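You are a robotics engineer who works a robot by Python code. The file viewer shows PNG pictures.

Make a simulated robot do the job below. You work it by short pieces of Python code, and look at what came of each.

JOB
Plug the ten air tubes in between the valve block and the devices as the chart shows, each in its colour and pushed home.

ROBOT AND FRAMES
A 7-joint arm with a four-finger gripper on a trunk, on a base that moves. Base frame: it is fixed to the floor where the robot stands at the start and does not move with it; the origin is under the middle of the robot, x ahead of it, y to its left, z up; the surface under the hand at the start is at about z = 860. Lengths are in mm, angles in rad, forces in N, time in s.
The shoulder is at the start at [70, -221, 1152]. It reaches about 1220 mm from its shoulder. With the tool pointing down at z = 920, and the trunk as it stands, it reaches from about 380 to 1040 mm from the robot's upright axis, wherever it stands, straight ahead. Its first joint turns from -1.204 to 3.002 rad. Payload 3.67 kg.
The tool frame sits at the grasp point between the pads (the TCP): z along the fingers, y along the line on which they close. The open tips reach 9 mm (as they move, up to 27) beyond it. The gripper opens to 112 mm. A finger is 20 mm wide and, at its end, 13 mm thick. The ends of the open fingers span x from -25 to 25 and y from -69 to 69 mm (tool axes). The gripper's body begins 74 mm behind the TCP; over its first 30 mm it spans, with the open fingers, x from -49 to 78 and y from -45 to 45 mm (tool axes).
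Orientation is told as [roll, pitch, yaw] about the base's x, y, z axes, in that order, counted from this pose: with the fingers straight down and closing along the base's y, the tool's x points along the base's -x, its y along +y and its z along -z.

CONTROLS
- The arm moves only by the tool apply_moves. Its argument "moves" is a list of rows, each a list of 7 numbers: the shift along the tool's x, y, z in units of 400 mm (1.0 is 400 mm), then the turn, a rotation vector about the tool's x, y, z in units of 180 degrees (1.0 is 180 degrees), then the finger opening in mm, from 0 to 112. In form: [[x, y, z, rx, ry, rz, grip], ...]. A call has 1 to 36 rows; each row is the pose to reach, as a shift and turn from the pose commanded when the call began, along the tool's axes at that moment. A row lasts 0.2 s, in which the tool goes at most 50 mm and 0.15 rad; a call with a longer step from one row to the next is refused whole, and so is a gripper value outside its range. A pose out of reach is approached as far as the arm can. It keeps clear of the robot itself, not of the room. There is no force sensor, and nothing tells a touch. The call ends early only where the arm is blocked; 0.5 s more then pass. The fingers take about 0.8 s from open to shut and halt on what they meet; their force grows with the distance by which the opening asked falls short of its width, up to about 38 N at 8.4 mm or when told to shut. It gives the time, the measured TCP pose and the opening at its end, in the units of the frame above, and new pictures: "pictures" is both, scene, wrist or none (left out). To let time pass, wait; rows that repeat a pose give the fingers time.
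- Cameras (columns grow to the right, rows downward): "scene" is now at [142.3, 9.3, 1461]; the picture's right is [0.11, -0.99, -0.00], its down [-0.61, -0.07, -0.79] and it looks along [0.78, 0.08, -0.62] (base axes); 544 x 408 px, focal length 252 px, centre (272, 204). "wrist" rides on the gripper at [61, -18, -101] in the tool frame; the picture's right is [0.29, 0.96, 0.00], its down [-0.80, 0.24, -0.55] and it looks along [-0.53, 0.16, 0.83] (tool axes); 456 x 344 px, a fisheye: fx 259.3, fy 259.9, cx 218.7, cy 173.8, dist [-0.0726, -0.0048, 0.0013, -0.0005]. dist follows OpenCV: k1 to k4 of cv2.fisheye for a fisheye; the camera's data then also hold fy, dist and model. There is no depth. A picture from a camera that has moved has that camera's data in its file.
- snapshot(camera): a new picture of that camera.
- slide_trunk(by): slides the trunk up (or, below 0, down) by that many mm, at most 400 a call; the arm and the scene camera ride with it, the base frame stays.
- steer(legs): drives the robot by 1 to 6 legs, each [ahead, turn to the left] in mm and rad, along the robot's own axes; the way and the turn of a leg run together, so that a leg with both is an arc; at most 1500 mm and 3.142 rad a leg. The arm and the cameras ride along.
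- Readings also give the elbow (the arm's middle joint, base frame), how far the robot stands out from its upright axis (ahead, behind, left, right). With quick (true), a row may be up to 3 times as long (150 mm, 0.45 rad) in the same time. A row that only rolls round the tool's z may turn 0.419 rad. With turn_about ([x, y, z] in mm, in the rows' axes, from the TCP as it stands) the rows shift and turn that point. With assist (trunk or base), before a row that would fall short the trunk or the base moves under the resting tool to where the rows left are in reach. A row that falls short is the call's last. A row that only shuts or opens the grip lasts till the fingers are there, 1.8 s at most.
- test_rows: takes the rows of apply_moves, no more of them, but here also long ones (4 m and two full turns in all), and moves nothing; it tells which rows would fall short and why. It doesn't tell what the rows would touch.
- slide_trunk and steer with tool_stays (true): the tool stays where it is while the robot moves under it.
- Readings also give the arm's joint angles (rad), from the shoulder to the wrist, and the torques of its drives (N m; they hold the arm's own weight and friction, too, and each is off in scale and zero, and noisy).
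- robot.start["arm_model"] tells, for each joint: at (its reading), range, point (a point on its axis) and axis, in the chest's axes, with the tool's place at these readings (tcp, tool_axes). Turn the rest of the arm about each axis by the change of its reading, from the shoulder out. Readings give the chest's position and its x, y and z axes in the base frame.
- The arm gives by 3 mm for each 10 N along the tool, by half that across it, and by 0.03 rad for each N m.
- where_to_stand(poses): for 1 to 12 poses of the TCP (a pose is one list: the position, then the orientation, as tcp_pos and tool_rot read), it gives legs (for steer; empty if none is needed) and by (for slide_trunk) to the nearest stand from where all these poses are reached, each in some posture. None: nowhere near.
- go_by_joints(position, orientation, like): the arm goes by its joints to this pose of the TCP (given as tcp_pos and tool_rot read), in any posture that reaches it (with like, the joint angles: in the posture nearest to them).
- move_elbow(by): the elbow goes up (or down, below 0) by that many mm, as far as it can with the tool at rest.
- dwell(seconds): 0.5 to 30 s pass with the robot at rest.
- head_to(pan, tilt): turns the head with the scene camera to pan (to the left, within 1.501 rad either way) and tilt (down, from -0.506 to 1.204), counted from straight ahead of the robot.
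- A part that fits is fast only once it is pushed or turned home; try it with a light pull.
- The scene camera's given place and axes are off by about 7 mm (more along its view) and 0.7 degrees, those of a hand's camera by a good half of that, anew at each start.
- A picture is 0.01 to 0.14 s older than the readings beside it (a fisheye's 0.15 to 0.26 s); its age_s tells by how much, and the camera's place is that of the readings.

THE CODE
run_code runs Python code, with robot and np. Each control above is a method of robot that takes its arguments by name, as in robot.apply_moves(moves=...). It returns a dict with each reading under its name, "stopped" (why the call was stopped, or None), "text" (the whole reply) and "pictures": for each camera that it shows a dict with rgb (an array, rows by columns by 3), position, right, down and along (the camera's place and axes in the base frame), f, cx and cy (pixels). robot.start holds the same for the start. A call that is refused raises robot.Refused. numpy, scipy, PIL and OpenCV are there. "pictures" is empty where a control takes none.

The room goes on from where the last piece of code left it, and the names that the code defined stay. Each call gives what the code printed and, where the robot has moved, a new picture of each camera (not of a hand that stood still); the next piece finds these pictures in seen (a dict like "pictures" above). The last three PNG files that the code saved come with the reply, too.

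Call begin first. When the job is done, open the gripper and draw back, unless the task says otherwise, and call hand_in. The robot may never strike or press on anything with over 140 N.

Request:
begin()

```text
The code runs in /workdir/runs/start0.
t: 0.0
tcp_pos: [561.6, -473.2, 1163.9]
tool_rot: [0.0, -0.002, 0.0]
gripper_width: 112.2
joint angles: [2.941, 0.094, -0.468, 2.009, 0.01, -0.911, -0.482]
joint torques: [24.8, -12.47, -0.72, -17.43, -0.52, -0.11, -0.09]
elbow: [207.0, -283.3, 1651.9]
trunk travel left (down, up): [-600.0, 240.0]
robot x, y, heading: [0.4, 0.0, -0.002]
stands out: [629.0, 280.0, 300.0, 552.0]
chest position: [0.2, -1.0, 1152.0]
chest axes: [[1.0, 0.0, -0.0001], [0.0, 1.0, 0.0004], [0.0001, -0.0004, 1.0]]
head pan, tilt: [0.106, 0.665]
at 0 s; pictures: scene, wrist
```

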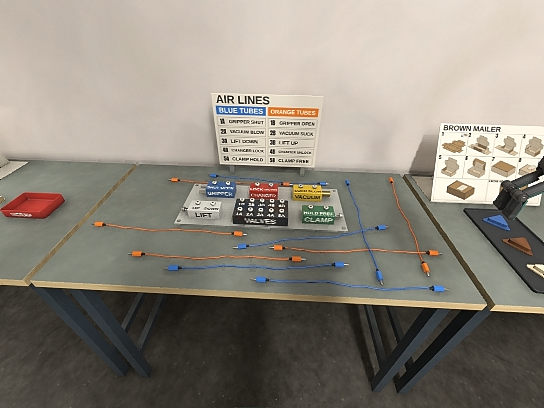

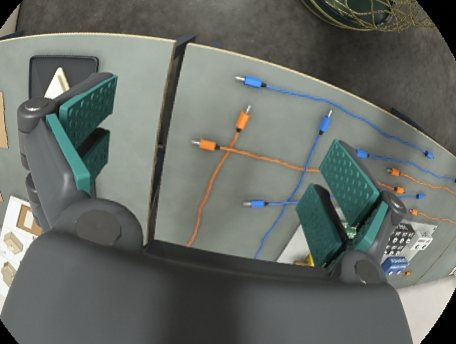

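```python
from PIL import Image
import cv2, json
print(robot.start.keys())
print(robot.start['text'])
print(robot.start['arm_model'])
for k,v in robot.start['pictures'].items():
    print(k,{a:(b if a!='rgb' else b.shape) for a,b in v.items()})
def big(p,name,crop=None,s=3):
    im=p['rgb'] if isinstance(p,dict) else p
    if crop: im=im[crop[1]:crop[3],crop[0]:crop[2]]
    im=cv2.resize(im,None,fx=s,fy=s,interpolation=cv2.INTER_CUBIC)
    Image.fromarray(im).save(name)
big(robot.start['pictures']['scene'],'a.png',(80,80,470,320),4)
print(dir(robot))
```

```text
dict_keys(['stopped', 'text', 't', 'tcp_pos', 'tool_rot', 'gripper_width', 'joint angles', 'joint torques', 'elbow', 'trunk travel left (down, up)', 'robot x, y, heading', 'stands out', 'chest position', 'chest axes', 'head pan, tilt', 'pictures', 'arm_model'])
t: 0.0
tcp_pos: [561.6, -473.2, 1163.9]
tool_rot: [0.0, -0.002, 0.0]
gripper_width: 112.2
joint angles: [2.941, 0.094, -0.468, 2.009, 0.01, -0.911, -0.482]
joint torques: [24.8, -12.47, -0.72, -17.43, -0.52, -0.11, -0.09]
elbow: [207.0, -283.3, 1651.9]
trunk travel left (down, up): [-600.0, 240.0]
robot x, y, heading: [0.4, 0.0, -0.002]
stands out: [629.0, 280.0, 300.0, 552.0]
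chest position: [0.2, -1.0, 1152.0]
chest axes: [[1.0, 0.0, -0.0001], [0.0, 1.0, 0.0004], [0.0001, -0.0004, 1.0]]
head pan, tilt: [0.106, 0.665]
{'at': [2.94001, 0.09442, -0.4674, 2.00905, 0.00977, -0.91036, -0.48223], 'range': [[-1.15192, 2.96706], [-0.40143, 2.56563], [-2.56563, 2.56563], [0.03491, 2.51327], [-2.86234, 2.86234], [-2.00713, 2.00713], [-3.00197, 3.00197]], 'point': [[69.9, -135.7, 0.1], [69.9, -221.0, 0.2], [100.9, -235.7, 152.4], [205.1, -286.3, 499.4], [332.6, -352.6, 434.1], [561.0, -472.2, 233.9], [561.1, -472.2, 178.9]], 'axis': [[0.0, -1.0, 0.0004], [0.9798, -0.0001, -0.2001], [0.1992, -0.0939, 0.9755], [0.4583, 0.8887, -0.008], [0.6998, -0.3664, -0.6132], [-0.4637, -0.886, 0.0003], [0.0002, -0.0004, -1.0]], 'slides': [False, False, False, False, False, False, False], 'tcp': [561.1, -472.3, 12.4], 'tool_axes': [[-1.0, -0.0001, -0.0002], [-0.0001, 1.0, -0.0004], [0.0002, -0.0004, -1.0]]}
scene {'position': array([ 142.3,    9.3, 1461. ]), 'right': array([ 1.065e-01, -9.943e-01, -4.000e-04]), 'down': array([-0.6137, -0.0654, -0.7868]), 'along': array([ 0.7823,  0.0841, -0.6172]), 'f': 251.8, 'cx': 272.0, 'cy': 204.0, 'age_s': 0.046, 'rgb': (408, 544, 3)}
wrist {'position': array([ 500. , -491.2, 1264.8]), 'right': array([-2.882e-01,  9.576e-01,  2.000e-04]), 'down': array([0.7965, 0.2396, 0.5551]), 'along': array([ 0.5315,  0.1601, -0.8318]), 'f': 259.3, 'cx': 218.7, 'cy': 173.8, 'fy': 259.9, 'dist': array([-0.0726, -0.0048,  0.0013, -0.0005]), 'model': 'fisheye', 'age_s': 0.249, 'rgb': (344, 456, 3)}
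['Refused', '__class__', '__delattr__', '__dict__', '__dir__', '__doc__', '__eq__', '__firstlineno__', '__format__', '__ge__', '__getattr__', '__getattribute__', '__getstate__', '__gt__', '__hash__', '__init__', '__init_subclass__', '__le__', '__lt__', '__module__', '__ne__', '__new__', '__reduce__', '__reduce_ex__', '__repr__', '__setattr__', '__sizeof__', '__static_attributes__', '__str__', '__subclasshook__', '__weakref__', '_answer', '_n', 'start']
at 0 s; pictures: a.png
```

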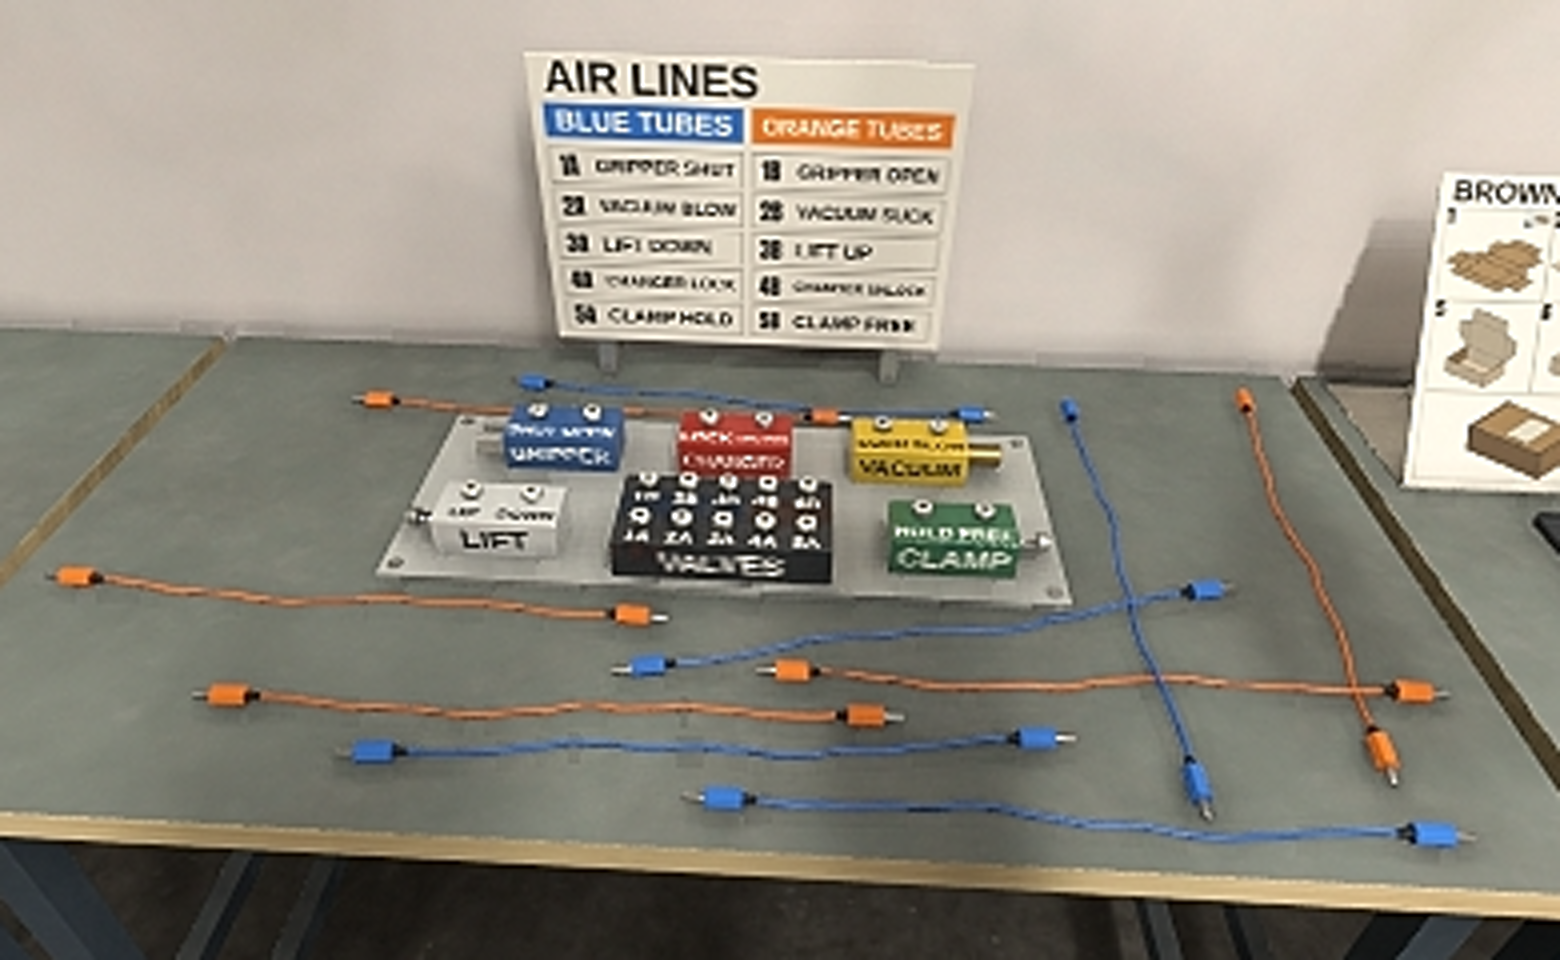

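```python
from scipy.spatial.transform import Rotation as Rot
import time
R0=np.array([[-1,0,0],[0,1,0],[0,0,-1.]])
def rpy2R(r): return Rot.from_euler('xyz',r).as_matrix()@R0
def R2rpy(R): return Rot.from_matrix(R@R0.T).as_euler('xyz')
def ray(p,u,v):
    if p.get('model')=='fisheye':
        x=(u-p['cx'])/p['f']; y=(v-p['cy'])/p['fy']
        td=np.hypot(x,y); k=p['dist']; t=td
        for _ in range(20):
            t2=t*t
            t=t-(t*(1+k[0]*t2+k[1]*t2**2+k[2]*t2**3+k[3]*t2**4)-td)/(1+3*k[0]*t2+5*k[1]*t2**2+7*k[2]*t2**3+9*k[3]*t2**4)
        s=np.sin(t)/td if td>1e-9 else 1
        d=np.array([x*s,y*s,np.cos(t)])
    else:
        d=np.array([(u-p['cx'])/p['f'],(v-p['cy'])/p['f'],1]); d/=np.linalg.norm(d)
    w=d[0]*p['right']+d[1]*p['down']+d[2]*p['along']
    return w/np.linalg.norm(w)
def onz(p,u,v,z):
    d=ray(p,u,v); return p['position']+d*(z-p['position'][2])/d[2]
def proj(p,P):
    P=np.asarray(P,float); q=P-p['position']
    x=q@p['right'];y=q@p['down'];z=q@p['along']
    if p.get('model')=='fisheye':
        r=np.hypot(x,y); t=np.arctan2(r,z); k=p['dist'];t2=t*t
        td=t*(1+k[0]*t2+k[1]*t2**2+k[2]*t2**3+k[3]*t2**4)
        s=td/np.maximum(r,1e-9)
        return np.stack([p['cx']+p['f']*x*s,p['cy']+p['fy']*y*s],-1)
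    return np.stack([p['cx']+p['f']*x/z,p['cy']+p['f']*y/z],-1)
S0=robot.start['pictures']['scene'];W0=robot.start['pictures']['wrist']
def sc(x,y,z=868): return onz(S0,80+x/4,80+y/4,z).round()
for n,(x,y) in dict(o1a=(75,577),o1b=(632,614),o2a=(228,695),o2b=(866,715),b1a=(372,751),b1b=(1037,738),b2a=(724,797),b2b=(1434,835),b3a=(648,666),b3b=(1207,590),o3a=(792,671),o3b=(1414,692),b4a=(1197,780),b4b=(1069,408),o4a=(1381,748),o4b=(1243,400),o5a=(378,400),o5b=(825,416),b5a=(533,382),b5b=(972,414)).items():
    print(n,sc(x,y))
for n,(x,y) in dict(pl1=(378,575),pl2=(1070,603),pl3=(1025,436),pl4=(462,416),te1=(0,815),te2=(1560,890),back=(700,350),chart=(610,372),chart2=(888,382)).items():
    print(n,sc(x,y,862))
for n,(x,y) in dict(A1=(640,516),A5=(807,521),B1=(648,479),B5=(809,484),up=(471,489),down=(532,492),shut=(538,410),hold=(922,506),free=(985,510),blow=(938,425)).items():
    print(n,sc(x,y,910))
big(W0,'w.png',None,3)
```

```text
o1a [717. 674. 868.]
o1b [724. 185. 868.]
o2a [606. 473. 868.]
o2b [638. -11. 868.]
b1a [567. 342. 868.]
b1b [ 630. -136.  868.]
b2a [556.  84. 868.]
b2b [ 577. -391.  868.]
b3a [669. 161. 868.]
b3b [ 805. -296.  868.]
o3a [676.  48. 868.]
o3b [ 705. -427.  868.]
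b4a [ 605. -244.  868.]
b4b [1080. -215.  868.]
o4a [ 647. -382.  868.]
o4b [1116. -405.  868.]
o5a [1017.  529.  868.]
o5b [1037.   45.  868.]
b5a [1071.  373.  868.]
b5b [1058. -111.  868.]
pl1 [754. 419. 862.]
pl2 [ 782. -180.  862.]
pl3 [1031. -165.  862.]
pl4 [1005.  432.  862.]
te1 [493. 577. 862.]
te2 [ 548. -459.  862.]
back [1171.  201.  862.]
chart [1111.  295.  862.]
chart2 [1123.  -21.  862.]
A1 [801. 191. 910.]
A5 [810.  47. 910.]
B1 [854. 195. 910.]
B5 [862.  50. 910.]
up [823. 350. 910.]
down [824. 294. 910.]
shut [954. 327. 910.]
hold [841. -51. 910.]
free [ 841. -106.  910.]
blow [970. -68. 910.]
at 0 s; pictures: w.png
```

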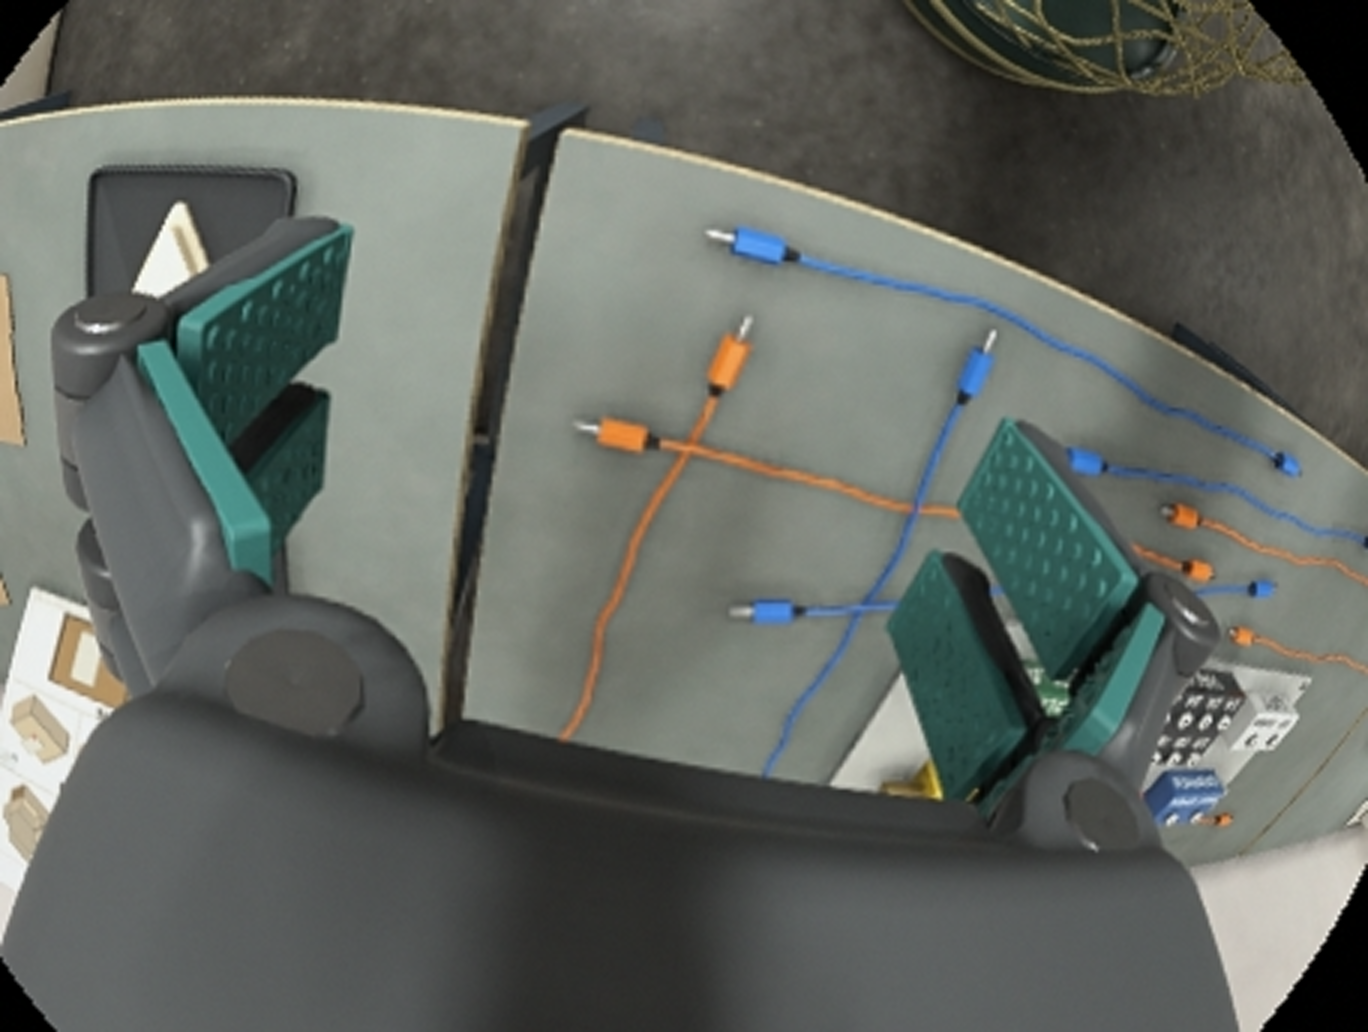

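```python
ims=[]
for pan,tilt in [(0,1.2),(1.3,1.0),(-1.3,1.0)]:
    r=robot.head_to(pan=pan,tilt=tilt); ims.append(r['pictures']['scene']['rgb'])
Image.fromarray(np.hstack(ims)).save('a.png')
r=robot.head_to(pan=0.106,tilt=0.665)
print(r['text'])
for u,v in [(350,15),(390,28),(310,5)]:
    print(onz(W0,u,v,0),onz(W0,u,v,300))
```

```text
t: 7.9
tcp_pos: [561.6, -473.2, 1163.8]
tool_rot: [0.0, -0.002, 0.0]
gripper_width: 112.2
joint angles: [2.941, 0.094, -0.468, 2.009, 0.01, -0.911, -0.482]
joint torques: [24.21, -12.73, 0.84, -18.08, -0.5, -0.06, -0.05]
elbow: [207.0, -283.3, 1651.9]
trunk travel left (down, up): [-600.0, 240.0]
robot x, y, heading: [0.4, 0.0, -0.002]
stands out: [629.0, 280.0, 300.0, 552.0]
chest position: [0.2, -1.0, 1152.0]
chest axes: [[1.0, 0.0, -0.0001], [0.0, 1.0, 0.0004], [0.0001, -0.0004, 1.0]]
head pan, tilt: [0.108, 0.665]
[157.06994743 122.59299894   0.        ] [238.41009273 -22.99357576 300.        ]
[ 66.78763614 402.97931963   0.        ] [169.5419919  190.88745065 300.        ]
[ 223.05743202 -104.40010557    0.        ] [ 288.74589691 -196.14581108  300.        ]
at 8 s; pictures: scene, wrist, a.png
```

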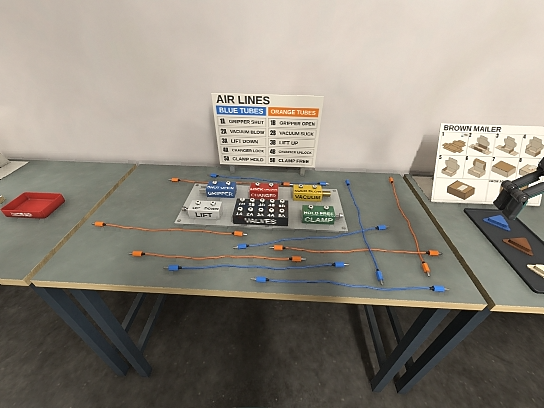

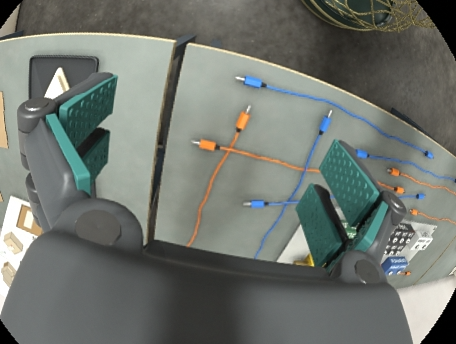

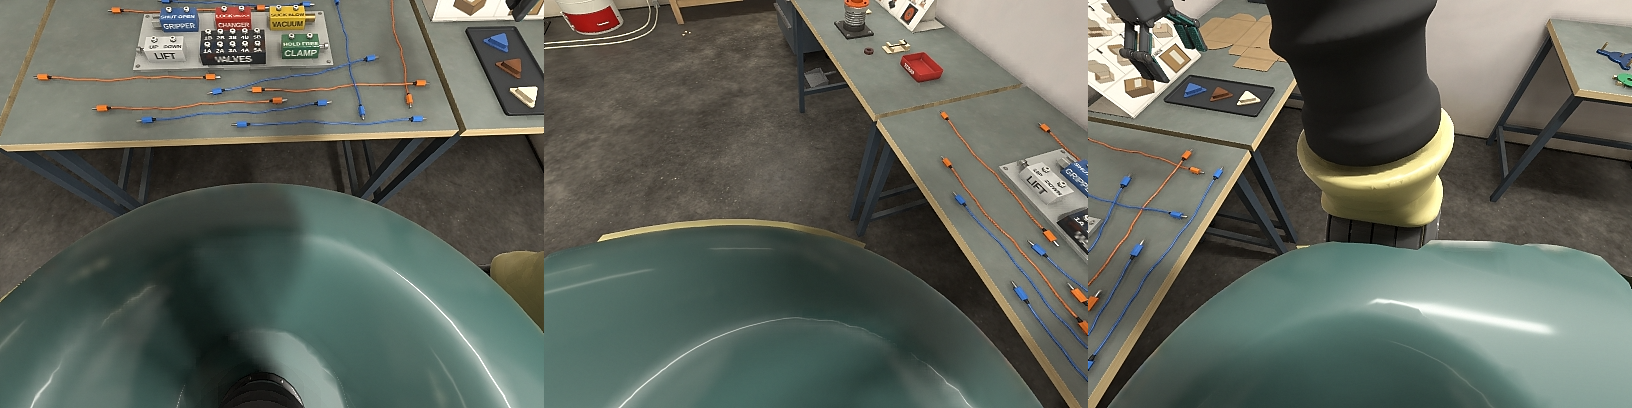

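```python
class St: pass
st=St()
def upd(r,sync=False):
    st.r=r; st.p=np.array(r['tcp_pos'],float); st.R=rpy2R(r['tool_rot']); st.q=np.array(r['joint angles']); st.w=r['gripper_width']; st.tau=np.array(r['joint torques'])
    if sync: st.cp=st.p.copy(); st.cR=st.R.copy()
upd(r,True); st.g=112
def mkrows(wps,step=40,astep=0.13,p0=None,Rs=None,g0=None):
    p=st.cp if p0 is None else p0; R=st.cR if Rs is None else Rs; out=[]
    for (p1,R1,g) in wps:
        p1=np.array(p1,float)
        rv=Rot.from_matrix(R.T@R1).as_rotvec()
        n=max(1,int(np.ceil(max(np.linalg.norm(p1-p)/step,np.linalg.norm(rv)/astep)-1e-6)))
        for i in range(1,n+1):
            out.append((p+(p1-p)*i/n,R@Rot.from_rotvec(rv*i/n).as_matrix(),g))
        p,R=p1,R1
    return out
def torows(poses):
    return [[*map(float,st.cR.T@(p-st.cp)/400),*map(float,Rot.from_matrix(st.cR.T@R).as_rotvec()/np.pi),float(g)] for p,R,g in poses]
def run(poses,pics=None,**kw):
    i=0
    while i<len(poses):
        ch=poses[i:i+20]; i+=20
        a=dict(moves=torows(ch),**kw)
        if pics and i>=len(poses): a['pictures']=pics
        r=robot.apply_moves(**a)
        if r['stopped']:
            upd(r,True); st.g=ch[-1][2]; print('STOPPED',r['stopped'],st.p); return r
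        st.cp,st.cR,st.g=ch[-1][0].copy(),ch[-1][1].copy(),ch[-1][2]; upd(r)
    return r
def go(p=None,R=None,g=None,step=40,astep=0.13,pics=None,**kw):
    return run(mkrows([(st.cp if p is None else p,st.cR if R is None else R,st.g if g is None else g)],step,astep),pics,**kw)
def test(wps):
    ps=mkrows(wps,step=120,astep=0.35)[:36]
    return robot.test_rows(moves=torows(ps))['text']
def snap(c='wrist'):
    return robot.snapshot(camera=c)['pictures'][c]
def info():
    print('t',st.r['t'],'p',st.p,'err',(st.p-st.cp).round(1),'rerr',Rot.from_matrix(st.R@st.cR.T).as_rotvec().round(3),'w',st.w,'q',st.q)
print(test([([800,100,1130],rpy2R([0,0.4,0]),112)]))
```

```text
every row is in reach
at 8 s; pictures: scene, wrist
```

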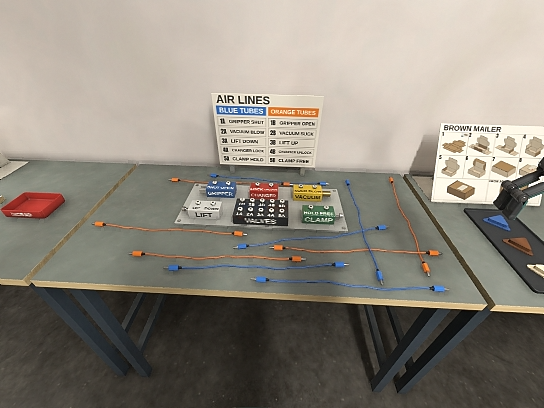

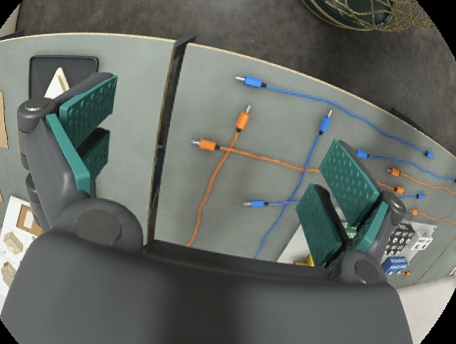

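```python
go([760,100,1100],rpy2R([0,-0.9,0])); info()
pc=snap(); big(pc,'a.png',None,3)
go([860,120,1060],rpy2R([0,-0.2,0])); info()
p1=snap(); big(p1,'b.png',None,3)
```

```text
t 10.6 p [ 694.8  -87.5 1119.5] err [ -65.2 -187.5   19.5] rerr [-0.005  0.296 -0.002] w 112.2 q [ 2.913 -0.262  0.141  2.154  0.468 -0.143 -0.178]
t 13.1 p [ 779.8  -66.1 1055. ] err [ -80.2 -186.1   -5. ] rerr [-0.002  0.296 -0.002] w 112.2 q [ 2.484 -0.082  0.218  1.573 -0.058 -1.005  0.26 ]
at 13 s; pictures: scene, wrist, a.png, b.png
```

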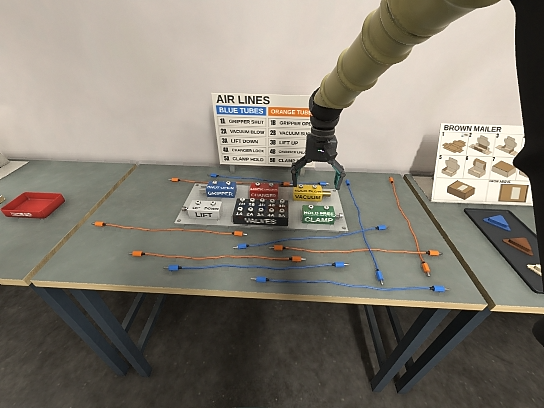

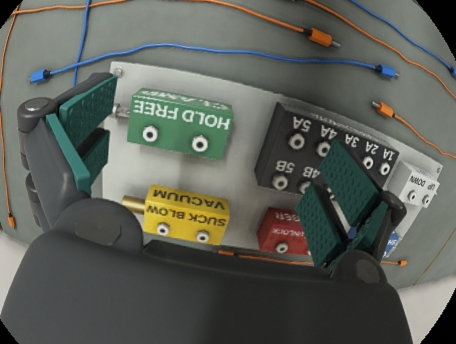

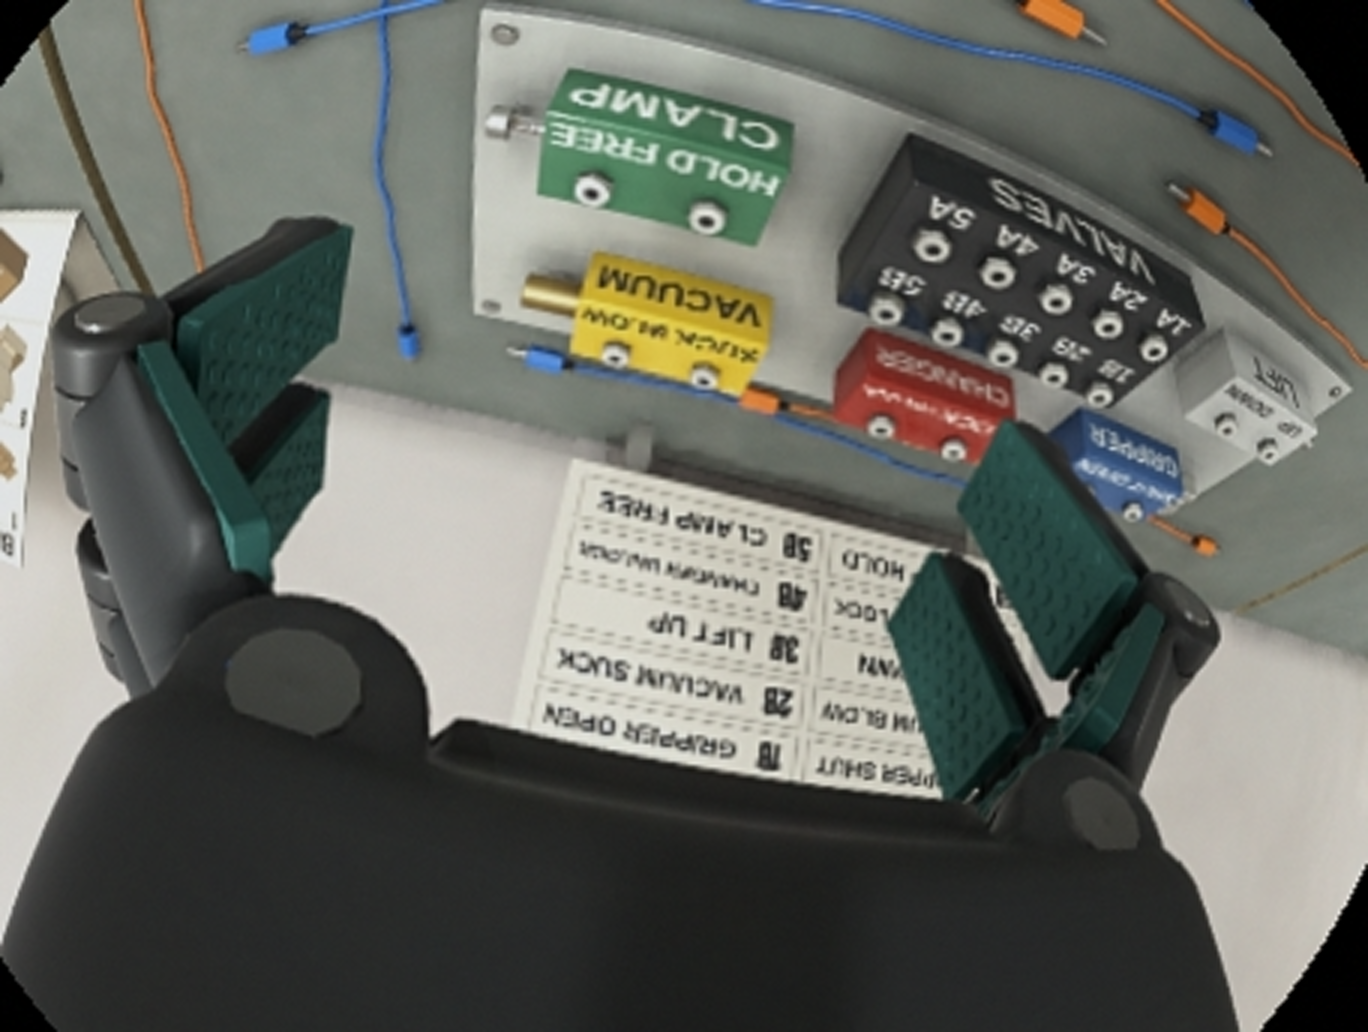

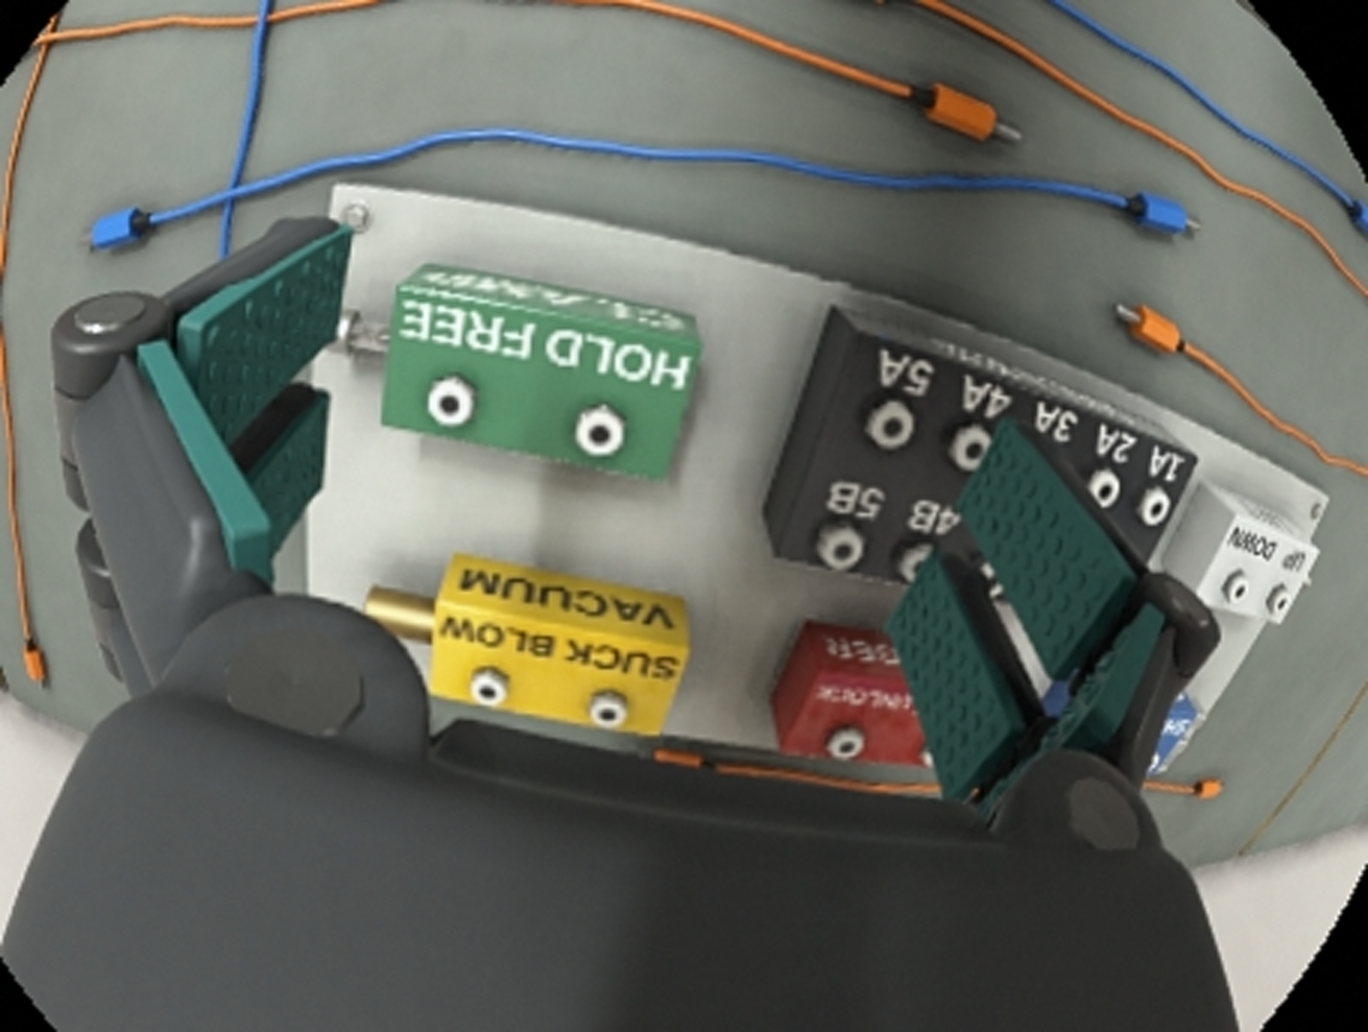

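```python
print(st.r['text']); print(st.r.keys())
upd(st.r,True)
class Short(Exception): pass
def run(poses,pics=None,soft=False,**kw):
    i=0
    while i<len(poses):
        ch=poses[i:i+18]; i+=18
        a=dict(moves=torows(ch),**kw)
        if pics and i>=len(poses): a['pictures']=pics
        r=robot.apply_moves(**a)
        head=r['text'].split('t: ')[0].strip()
        upd(r); st.g=ch[-1][2]
        e=np.linalg.norm(st.p-ch[-1][0]); ea=np.linalg.norm(Rot.from_matrix(st.R@ch[-1][1].T).as_rotvec())
        extra=[l for l in r['text'].split('\n') if l.split(':')[0] not in r]
        if extra: print('NOTE',extra)
        if r['stopped'] or e>18 or ea>0.12:
            upd(r,True); print('SHORT/STOPPED',r['stopped'],st.p,e,ea,st.q)
            if soft: return r
            raise Short(r['text'])
        st.cp,st.cR=ch[-1][0].copy(),ch[-1][1].copy()
    return r
r=go([860,120,1060],rpy2R([0,-0.2,0]),soft=True); print(r['text']); info()
p1=snap(); big(p1,'b.png',None,3)
```

```text
t: 13.1
tcp_pos: [779.8, -66.1, 1055.0]
tool_rot: [-0.002, 0.096, -0.002]
gripper_width: 112.2
joint angles: [2.484, -0.082, 0.218, 1.573, -0.058, -1.005, 0.26]
joint torques: [42.54, 5.43, 1.56, -18.57, -0.54, -0.29, -0.08]
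elbow: [416.3, -172.4, 1539.1]
joints allow a turn about the tool's z of: [0.873, -4.014]
trunk travel left (down, up): [-600.0, 240.0]
robot x, y, heading: [0.4, 0.0, -0.002]
stands out: [865.0, 280.0, 300.0, 300.0]
chest position: [-0.1, -0.6, 1151.9]
chest axes: [[1.0, -0.0001, 0.0002], [0.0001, 1.0, 0.0001], [-0.0002, -0.0001, 1.0]]
head pan, tilt: [0.108, 0.665]
dict_keys(['stopped', 'text', 't', 'tcp_pos', 'tool_rot', 'gripper_width', 'joint angles', 'joint torques', 'elbow', "joints allow a turn about the tool's z of", 'trunk travel left (down, up)', 'robot x, y, heading', 'stands out', 'chest position', 'chest axes', 'head pan, tilt', 'pictures'])
t: 14.9
tcp_pos: [857.5, 118.3, 1060.0]
tool_rot: [-0.001, -0.197, -0.001]
gripper_width: 112.2
joint angles: [2.403, -0.262, 0.36, 1.347, -0.192, -0.848, 0.548]
joint torques: [44.26, 11.6, 1.88, -18.36, -0.55, 0.28, -0.16]
elbow: [433.3, -73.9, 1498.0]
joints allow a turn about the tool's z of: [0.0, -4.014]
trunk travel left (down, up): [-600.0, 240.0]
robot x, y, heading: [0.4, 0.0, -0.002]
stands out: [889.0, 280.0, 300.0, 304.0]
chest position: [0.2, -1.0, 1152.0]
chest axes: [[1.0, -0.0001, -0.0001], [0.0001, 1.0, 0.0004], [0.0001, -0.0004, 1.0]]
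head pan, tilt: [0.108, 0.665]
t 14.9 p [ 857.5  118.3 1060. ] err [-2.5 -1.7  0. ] rerr [-0.001  0.003 -0.001] w 112.2 q [ 2.403 -0.262  0.36   1.347 -0.192 -0.848  0.548]
at 15 s; pictures: scene, wrist, b.png
```

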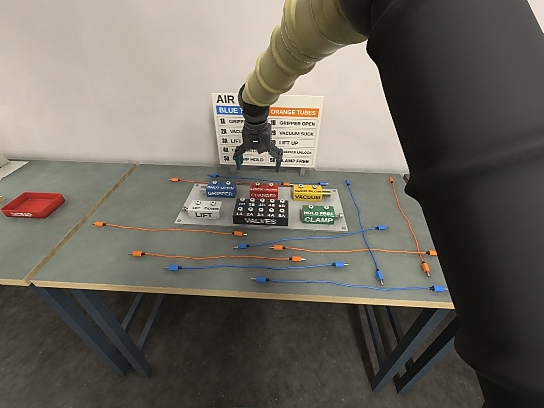

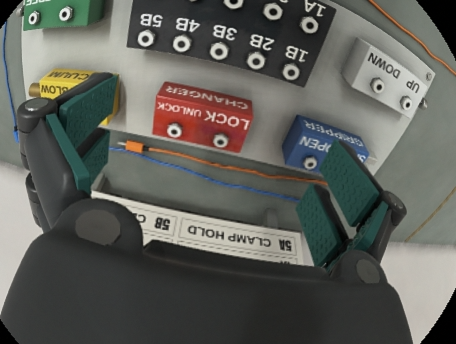

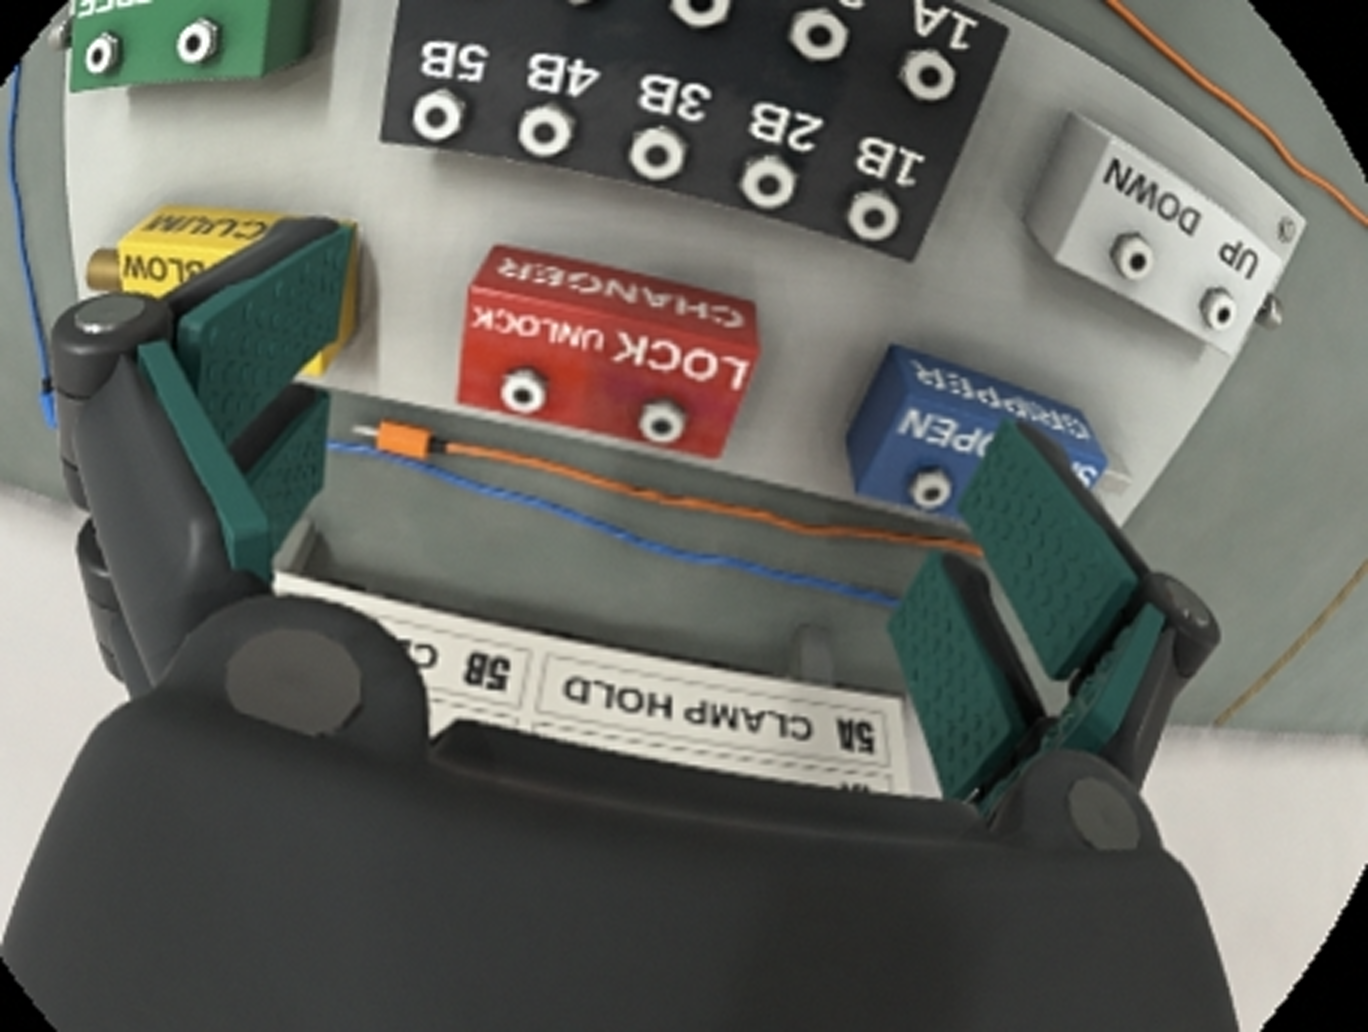

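```python
AM=robot.start['arm_model']
qa=np.array(AM['at']);PT=np.array(AM['point']);AX=np.array(AM['axis']);AX/=np.linalg.norm(AX,axis=1)[:,None]
T0p=np.array(AM['tcp']);T0R=np.array(AM['tool_axes']).T
QR=np.array(AM['range']); QR[1,0]=-0.26
def rod(a,t):
    K=np.array([[0,-a[2],a[1]],[a[2],0,-a[0]],[-a[1],a[0],0]]); return np.eye(3)+np.sin(t)*K+(1-np.cos(t))*K@K
def fk(q):
    R=np.eye(3);p=np.zeros(3);ps=[];axs=[]
    for i in range(7):
        ps.append(R@PT[i]+p);axs.append(R@AX[i])
        Ri=rod(AX[i],q[i]-qa[i]); p=p+R@(PT[i]-Ri@PT[i]); R=R@Ri
    return R@T0p+p,R@T0R,np.array(ps),np.array(axs)
p,R,ps,_=fk(st.q); print(p+st.r['chest position'],st.p,R2rpy(R),ps+st.r['chest position'])
print(fk(np.zeros(7)))
import os; print(os.cpu_count())
```

```text
[ 857.84270486  117.91666549 1061.69207387] [ 857.5  118.3 1060. ] [-2.56503773e-03 -2.00559647e-01  2.29620453e-05] [[  70.1        -136.7        1152.1       ]
 [  70.13370217 -222.00000371 1152.19072687]
 [ 171.52484214 -181.59440417 1263.67684378]
 [ 431.26467616  -74.77731402 1498.09597243]
 [ 565.89481127   -8.52783803 1449.08818071]
 [ 813.72229557  118.42957766 1278.75288598]
 [ 824.70569262  118.37638119 1224.86065872]]
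(array([   70.10845632,  -221.53024254, -1221.41895471]), array([[-1.00000001e+00, -4.00510250e-05,  1.82763171e-04],
       [-4.00540950e-05,  9.99999981e-01, -4.54475780e-04],
       [-1.82784972e-04, -4.54463101e-04, -9.99999980e-01]]), array([[ 6.99000000e+01, -1.35700000e+02,  1.00000000e-01],
       [ 6.99131905e+01, -2.21000052e+02,  6.95740299e-02],
       [ 7.00130402e+01, -2.21114136e+02, -1.55949358e+02],
       [ 3.34676675e+01, -2.21266718e+02, -5.19943056e+02],
       [ 7.00321082e+01, -2.21299614e+02, -6.73497836e+02],
       [ 7.00326246e+01, -2.21456940e+02, -9.99918937e+02],
       [ 7.01113283e+01, -2.21421174e+02, -1.05491896e+03]]), array([[ 0.00000000e+00, -9.99999920e-01,  3.99999968e-04],
       [-9.99999992e-01, -2.00105382e-05, -1.27544620e-04],
       [ 1.39551854e-04, -4.05825811e-04, -9.99999908e-01],
       [-2.15392852e-05,  9.99999900e-01, -4.46259046e-04],
       [ 1.44634467e-04, -4.41995658e-04, -9.99999892e-01],
       [ 6.88233231e-06, -9.99999879e-01,  4.92816729e-04],
       [ 1.82763152e-04, -4.54475735e-04, -9.99999880e-01]]))
2
at 15 s; pictures: none, as the robot has not moved
```

```python
go([640,-250,1130],rpy2R([0,0,0])); info()
r=robot.steer(legs=[[0,1.35],[340,0],[0,-1.30]]); upd(r,True); print(r['text'])
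r=robot.head_to(pan=-0.25,tilt=0.7)
```

```text
t 17.5 p [ 635.1 -248.6 1125.5] err [-4.9  1.4 -4.5] rerr [ 0.002 -0.005  0.003] w 112.2 q [ 2.848  0.246  0.117  2.014 -0.347 -0.878  0.264]
t: 26.6
tcp_pos: [722.5, 78.3, 1126.0]
tool_rot: [0.001, -0.003, 0.011]
gripper_width: 112.2
joint angles: [2.847, 0.241, 0.115, 2.012, -0.342, -0.881, 0.267]
joint torques: [29.27, -8.72, 4.61, -17.14, -0.48, -0.14, -0.01]
elbow: [338.8, -16.9, 1623.5]
trunk travel left (down, up): [-600.0, 240.0]
robot x, y, heading: [84.2, 320.0, 0.014]
stands out: [698.0, 280.0, 300.0, 417.0]
chest position: [86.2, 321.4, 1150.8]
chest axes: [[0.9999, 0.0118, -0.0002], [-0.0118, 0.9999, 0.0002], [0.0002, -0.0002, 1.0]]
head pan, tilt: [0.108, 0.665]
at 28 s; pictures: scene, wrist
```

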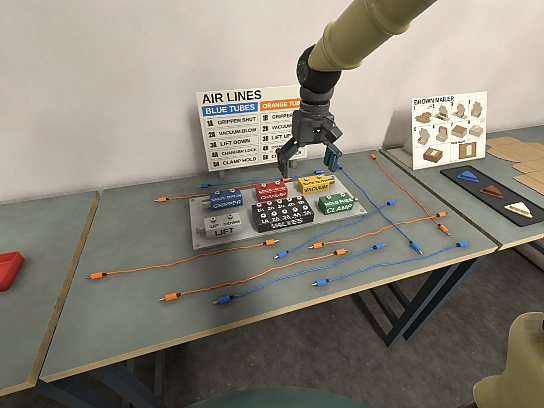

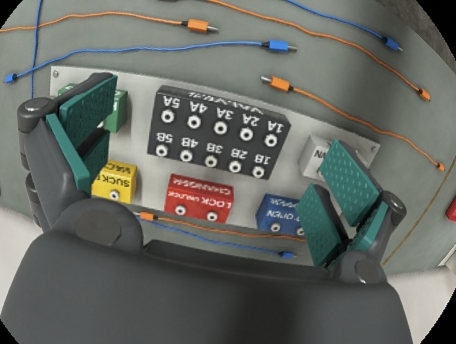

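```python
def look(settle=0.5):
    if settle: r=robot.dwell(seconds=settle); upd(r)
    r=robot.snapshot(camera='wrist'); p=dict(r['pictures']['wrist']); p['tp']=st.p.copy(); p['tR']=st.R.copy(); p['w']=st.w; return p
cal=[]
views=[([850,120,1030],[0,0,0]),([880,120,1000],[0,-0.5,0]),([830,120,990],[0,-0.75,0]),([850,170,1000],[0,-0.4,0.7]),([850,60,1000],[0,-0.4,-0.7]),([850,120,1000],[0,0.3,0]),
 ([860,300,1010],[0,-0.3,0]),([920,280,1010],[0,-0.3,0.5]),([940,120,1010],[0,-0.2,0]),([920,-70,1010],[0,-0.3,0]),([860,-70,1010],[0,-0.3,-0.6]),([830,100,1020],[0.3,0,-1.4]),([830,100,1020],[-0.2,0,1.2])]
for p,e in views:
    go(p,rpy2R(e)); cal.append(look()); info()
def sheet(ps,name,n=3,s=1):
    ims=[p['rgb'] if isinstance(p,dict) else p for p in ps]
    while len(ims)%n: ims.append(np.zeros_like(ims[0]))
    big(np.vstack([np.hstack(ims[i:i+n]) for i in range(0,len(ims),n)]),name,None,s)
sheet(cal,'a.png',4)
big(cal[2],'b.png',None,3)
```

```text
t 29.7 p [ 851.3  117.8 1031.7] err [ 1.3 -2.2  1.7] rerr [-0.    -0.003 -0.001] w 112.2 q [ 2.529  0.161  0.168  1.744 -0.311 -0.826  0.272]
t 31.4 p [880.7 119.3 999.9] err [ 0.7 -0.7 -0.1] rerr [ 0.002  0.005 -0.001] w 112.2 q [ 2.566  0.019  0.037  1.958 -0.396 -0.12   0.405]
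t 32.7 p [831.2 121.5 990.1] err [1.2 1.5 0.1] rerr [ 0.003 -0.001  0.003] w 112.2 q [ 2.597 -0.169 -0.072  2.194 -0.311  0.363  0.445]
t 34.9 p [851.5 168.9 999.4] err [ 1.5 -1.1 -0.6] rerr [ 0.005  0.001 -0.001] w 112.2 q [ 2.48   0.435  0.379  1.93  -0.787 -0.431 -0.03 ]
t 38.1 p [ 851.4   60.4 1001.1] err [1.4 0.4 1.1] rerr [0.005 0.001 0.001] w 112.2 q [ 2.562 -0.14  -0.091  1.934 -0.279 -0.349  0.986]
t 40.9 p [ 850.1  120.  1001. ] err [0.1 0.  1. ] rerr [ 0.001 -0.003  0.003] w 112.2 q [ 2.367  0.222  0.267  1.571 -0.34  -1.168  0.291]
t 43.4 p [ 857.2  302.5 1014.6] err [-2.8  2.5  4.6] rerr [0.005 0.    0.001] w 112.2 q [ 2.55  -0.105  0.297  1.827 -0.382 -0.457  0.627]
t 46.0 p [ 920.6  282.8 1011.8] err [0.6 2.8 1.8] rerr [-0.003 -0.002 -0.001] w 112.2 q [ 2.395  0.143  0.435  1.676 -0.586 -0.574  0.157]
t 48.0 p [ 938.7  123.5 1010.8] err [-1.3  3.5  0.8] rerr [-0.001  0.003  0.001] w 112.2 q [ 2.421  0.19   0.225  1.621 -0.482 -0.681  0.387]
t 50.0 p [ 920.7  -68.1 1009.5] err [ 0.7  1.9 -0.5] rerr [-0.001  0.004 -0.002] w 112.2 q [ 2.506  0.422  0.063  1.686 -0.59  -0.567  0.218]
t 51.9 p [ 861.2  -70.  1011.3] err [1.2 0.  1.3] rerr [ 0.002  0.002 -0.001] w 112.2 q [ 2.567  0.173 -0.136  1.836 -0.414 -0.469  0.74 ]
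t 54.2 p [ 832.2   99.4 1020.7] err [ 2.2 -0.6  0.7] rerr [0.002 0.001 0.   ] w 112.2 q [ 2.637  0.033 -0.012  1.976  0.094 -0.368  1.297]
t 59.7 p [ 831.7  100.7 1020.9] err [1.7 0.7 0.9] rerr [-0.003  0.001  0.001] w 112.2 q [ 2.541  0.377  0.337  1.911 -0.929 -0.749 -0.433]
at 60 s; pictures: scene, wrist, a.png, b.png
```

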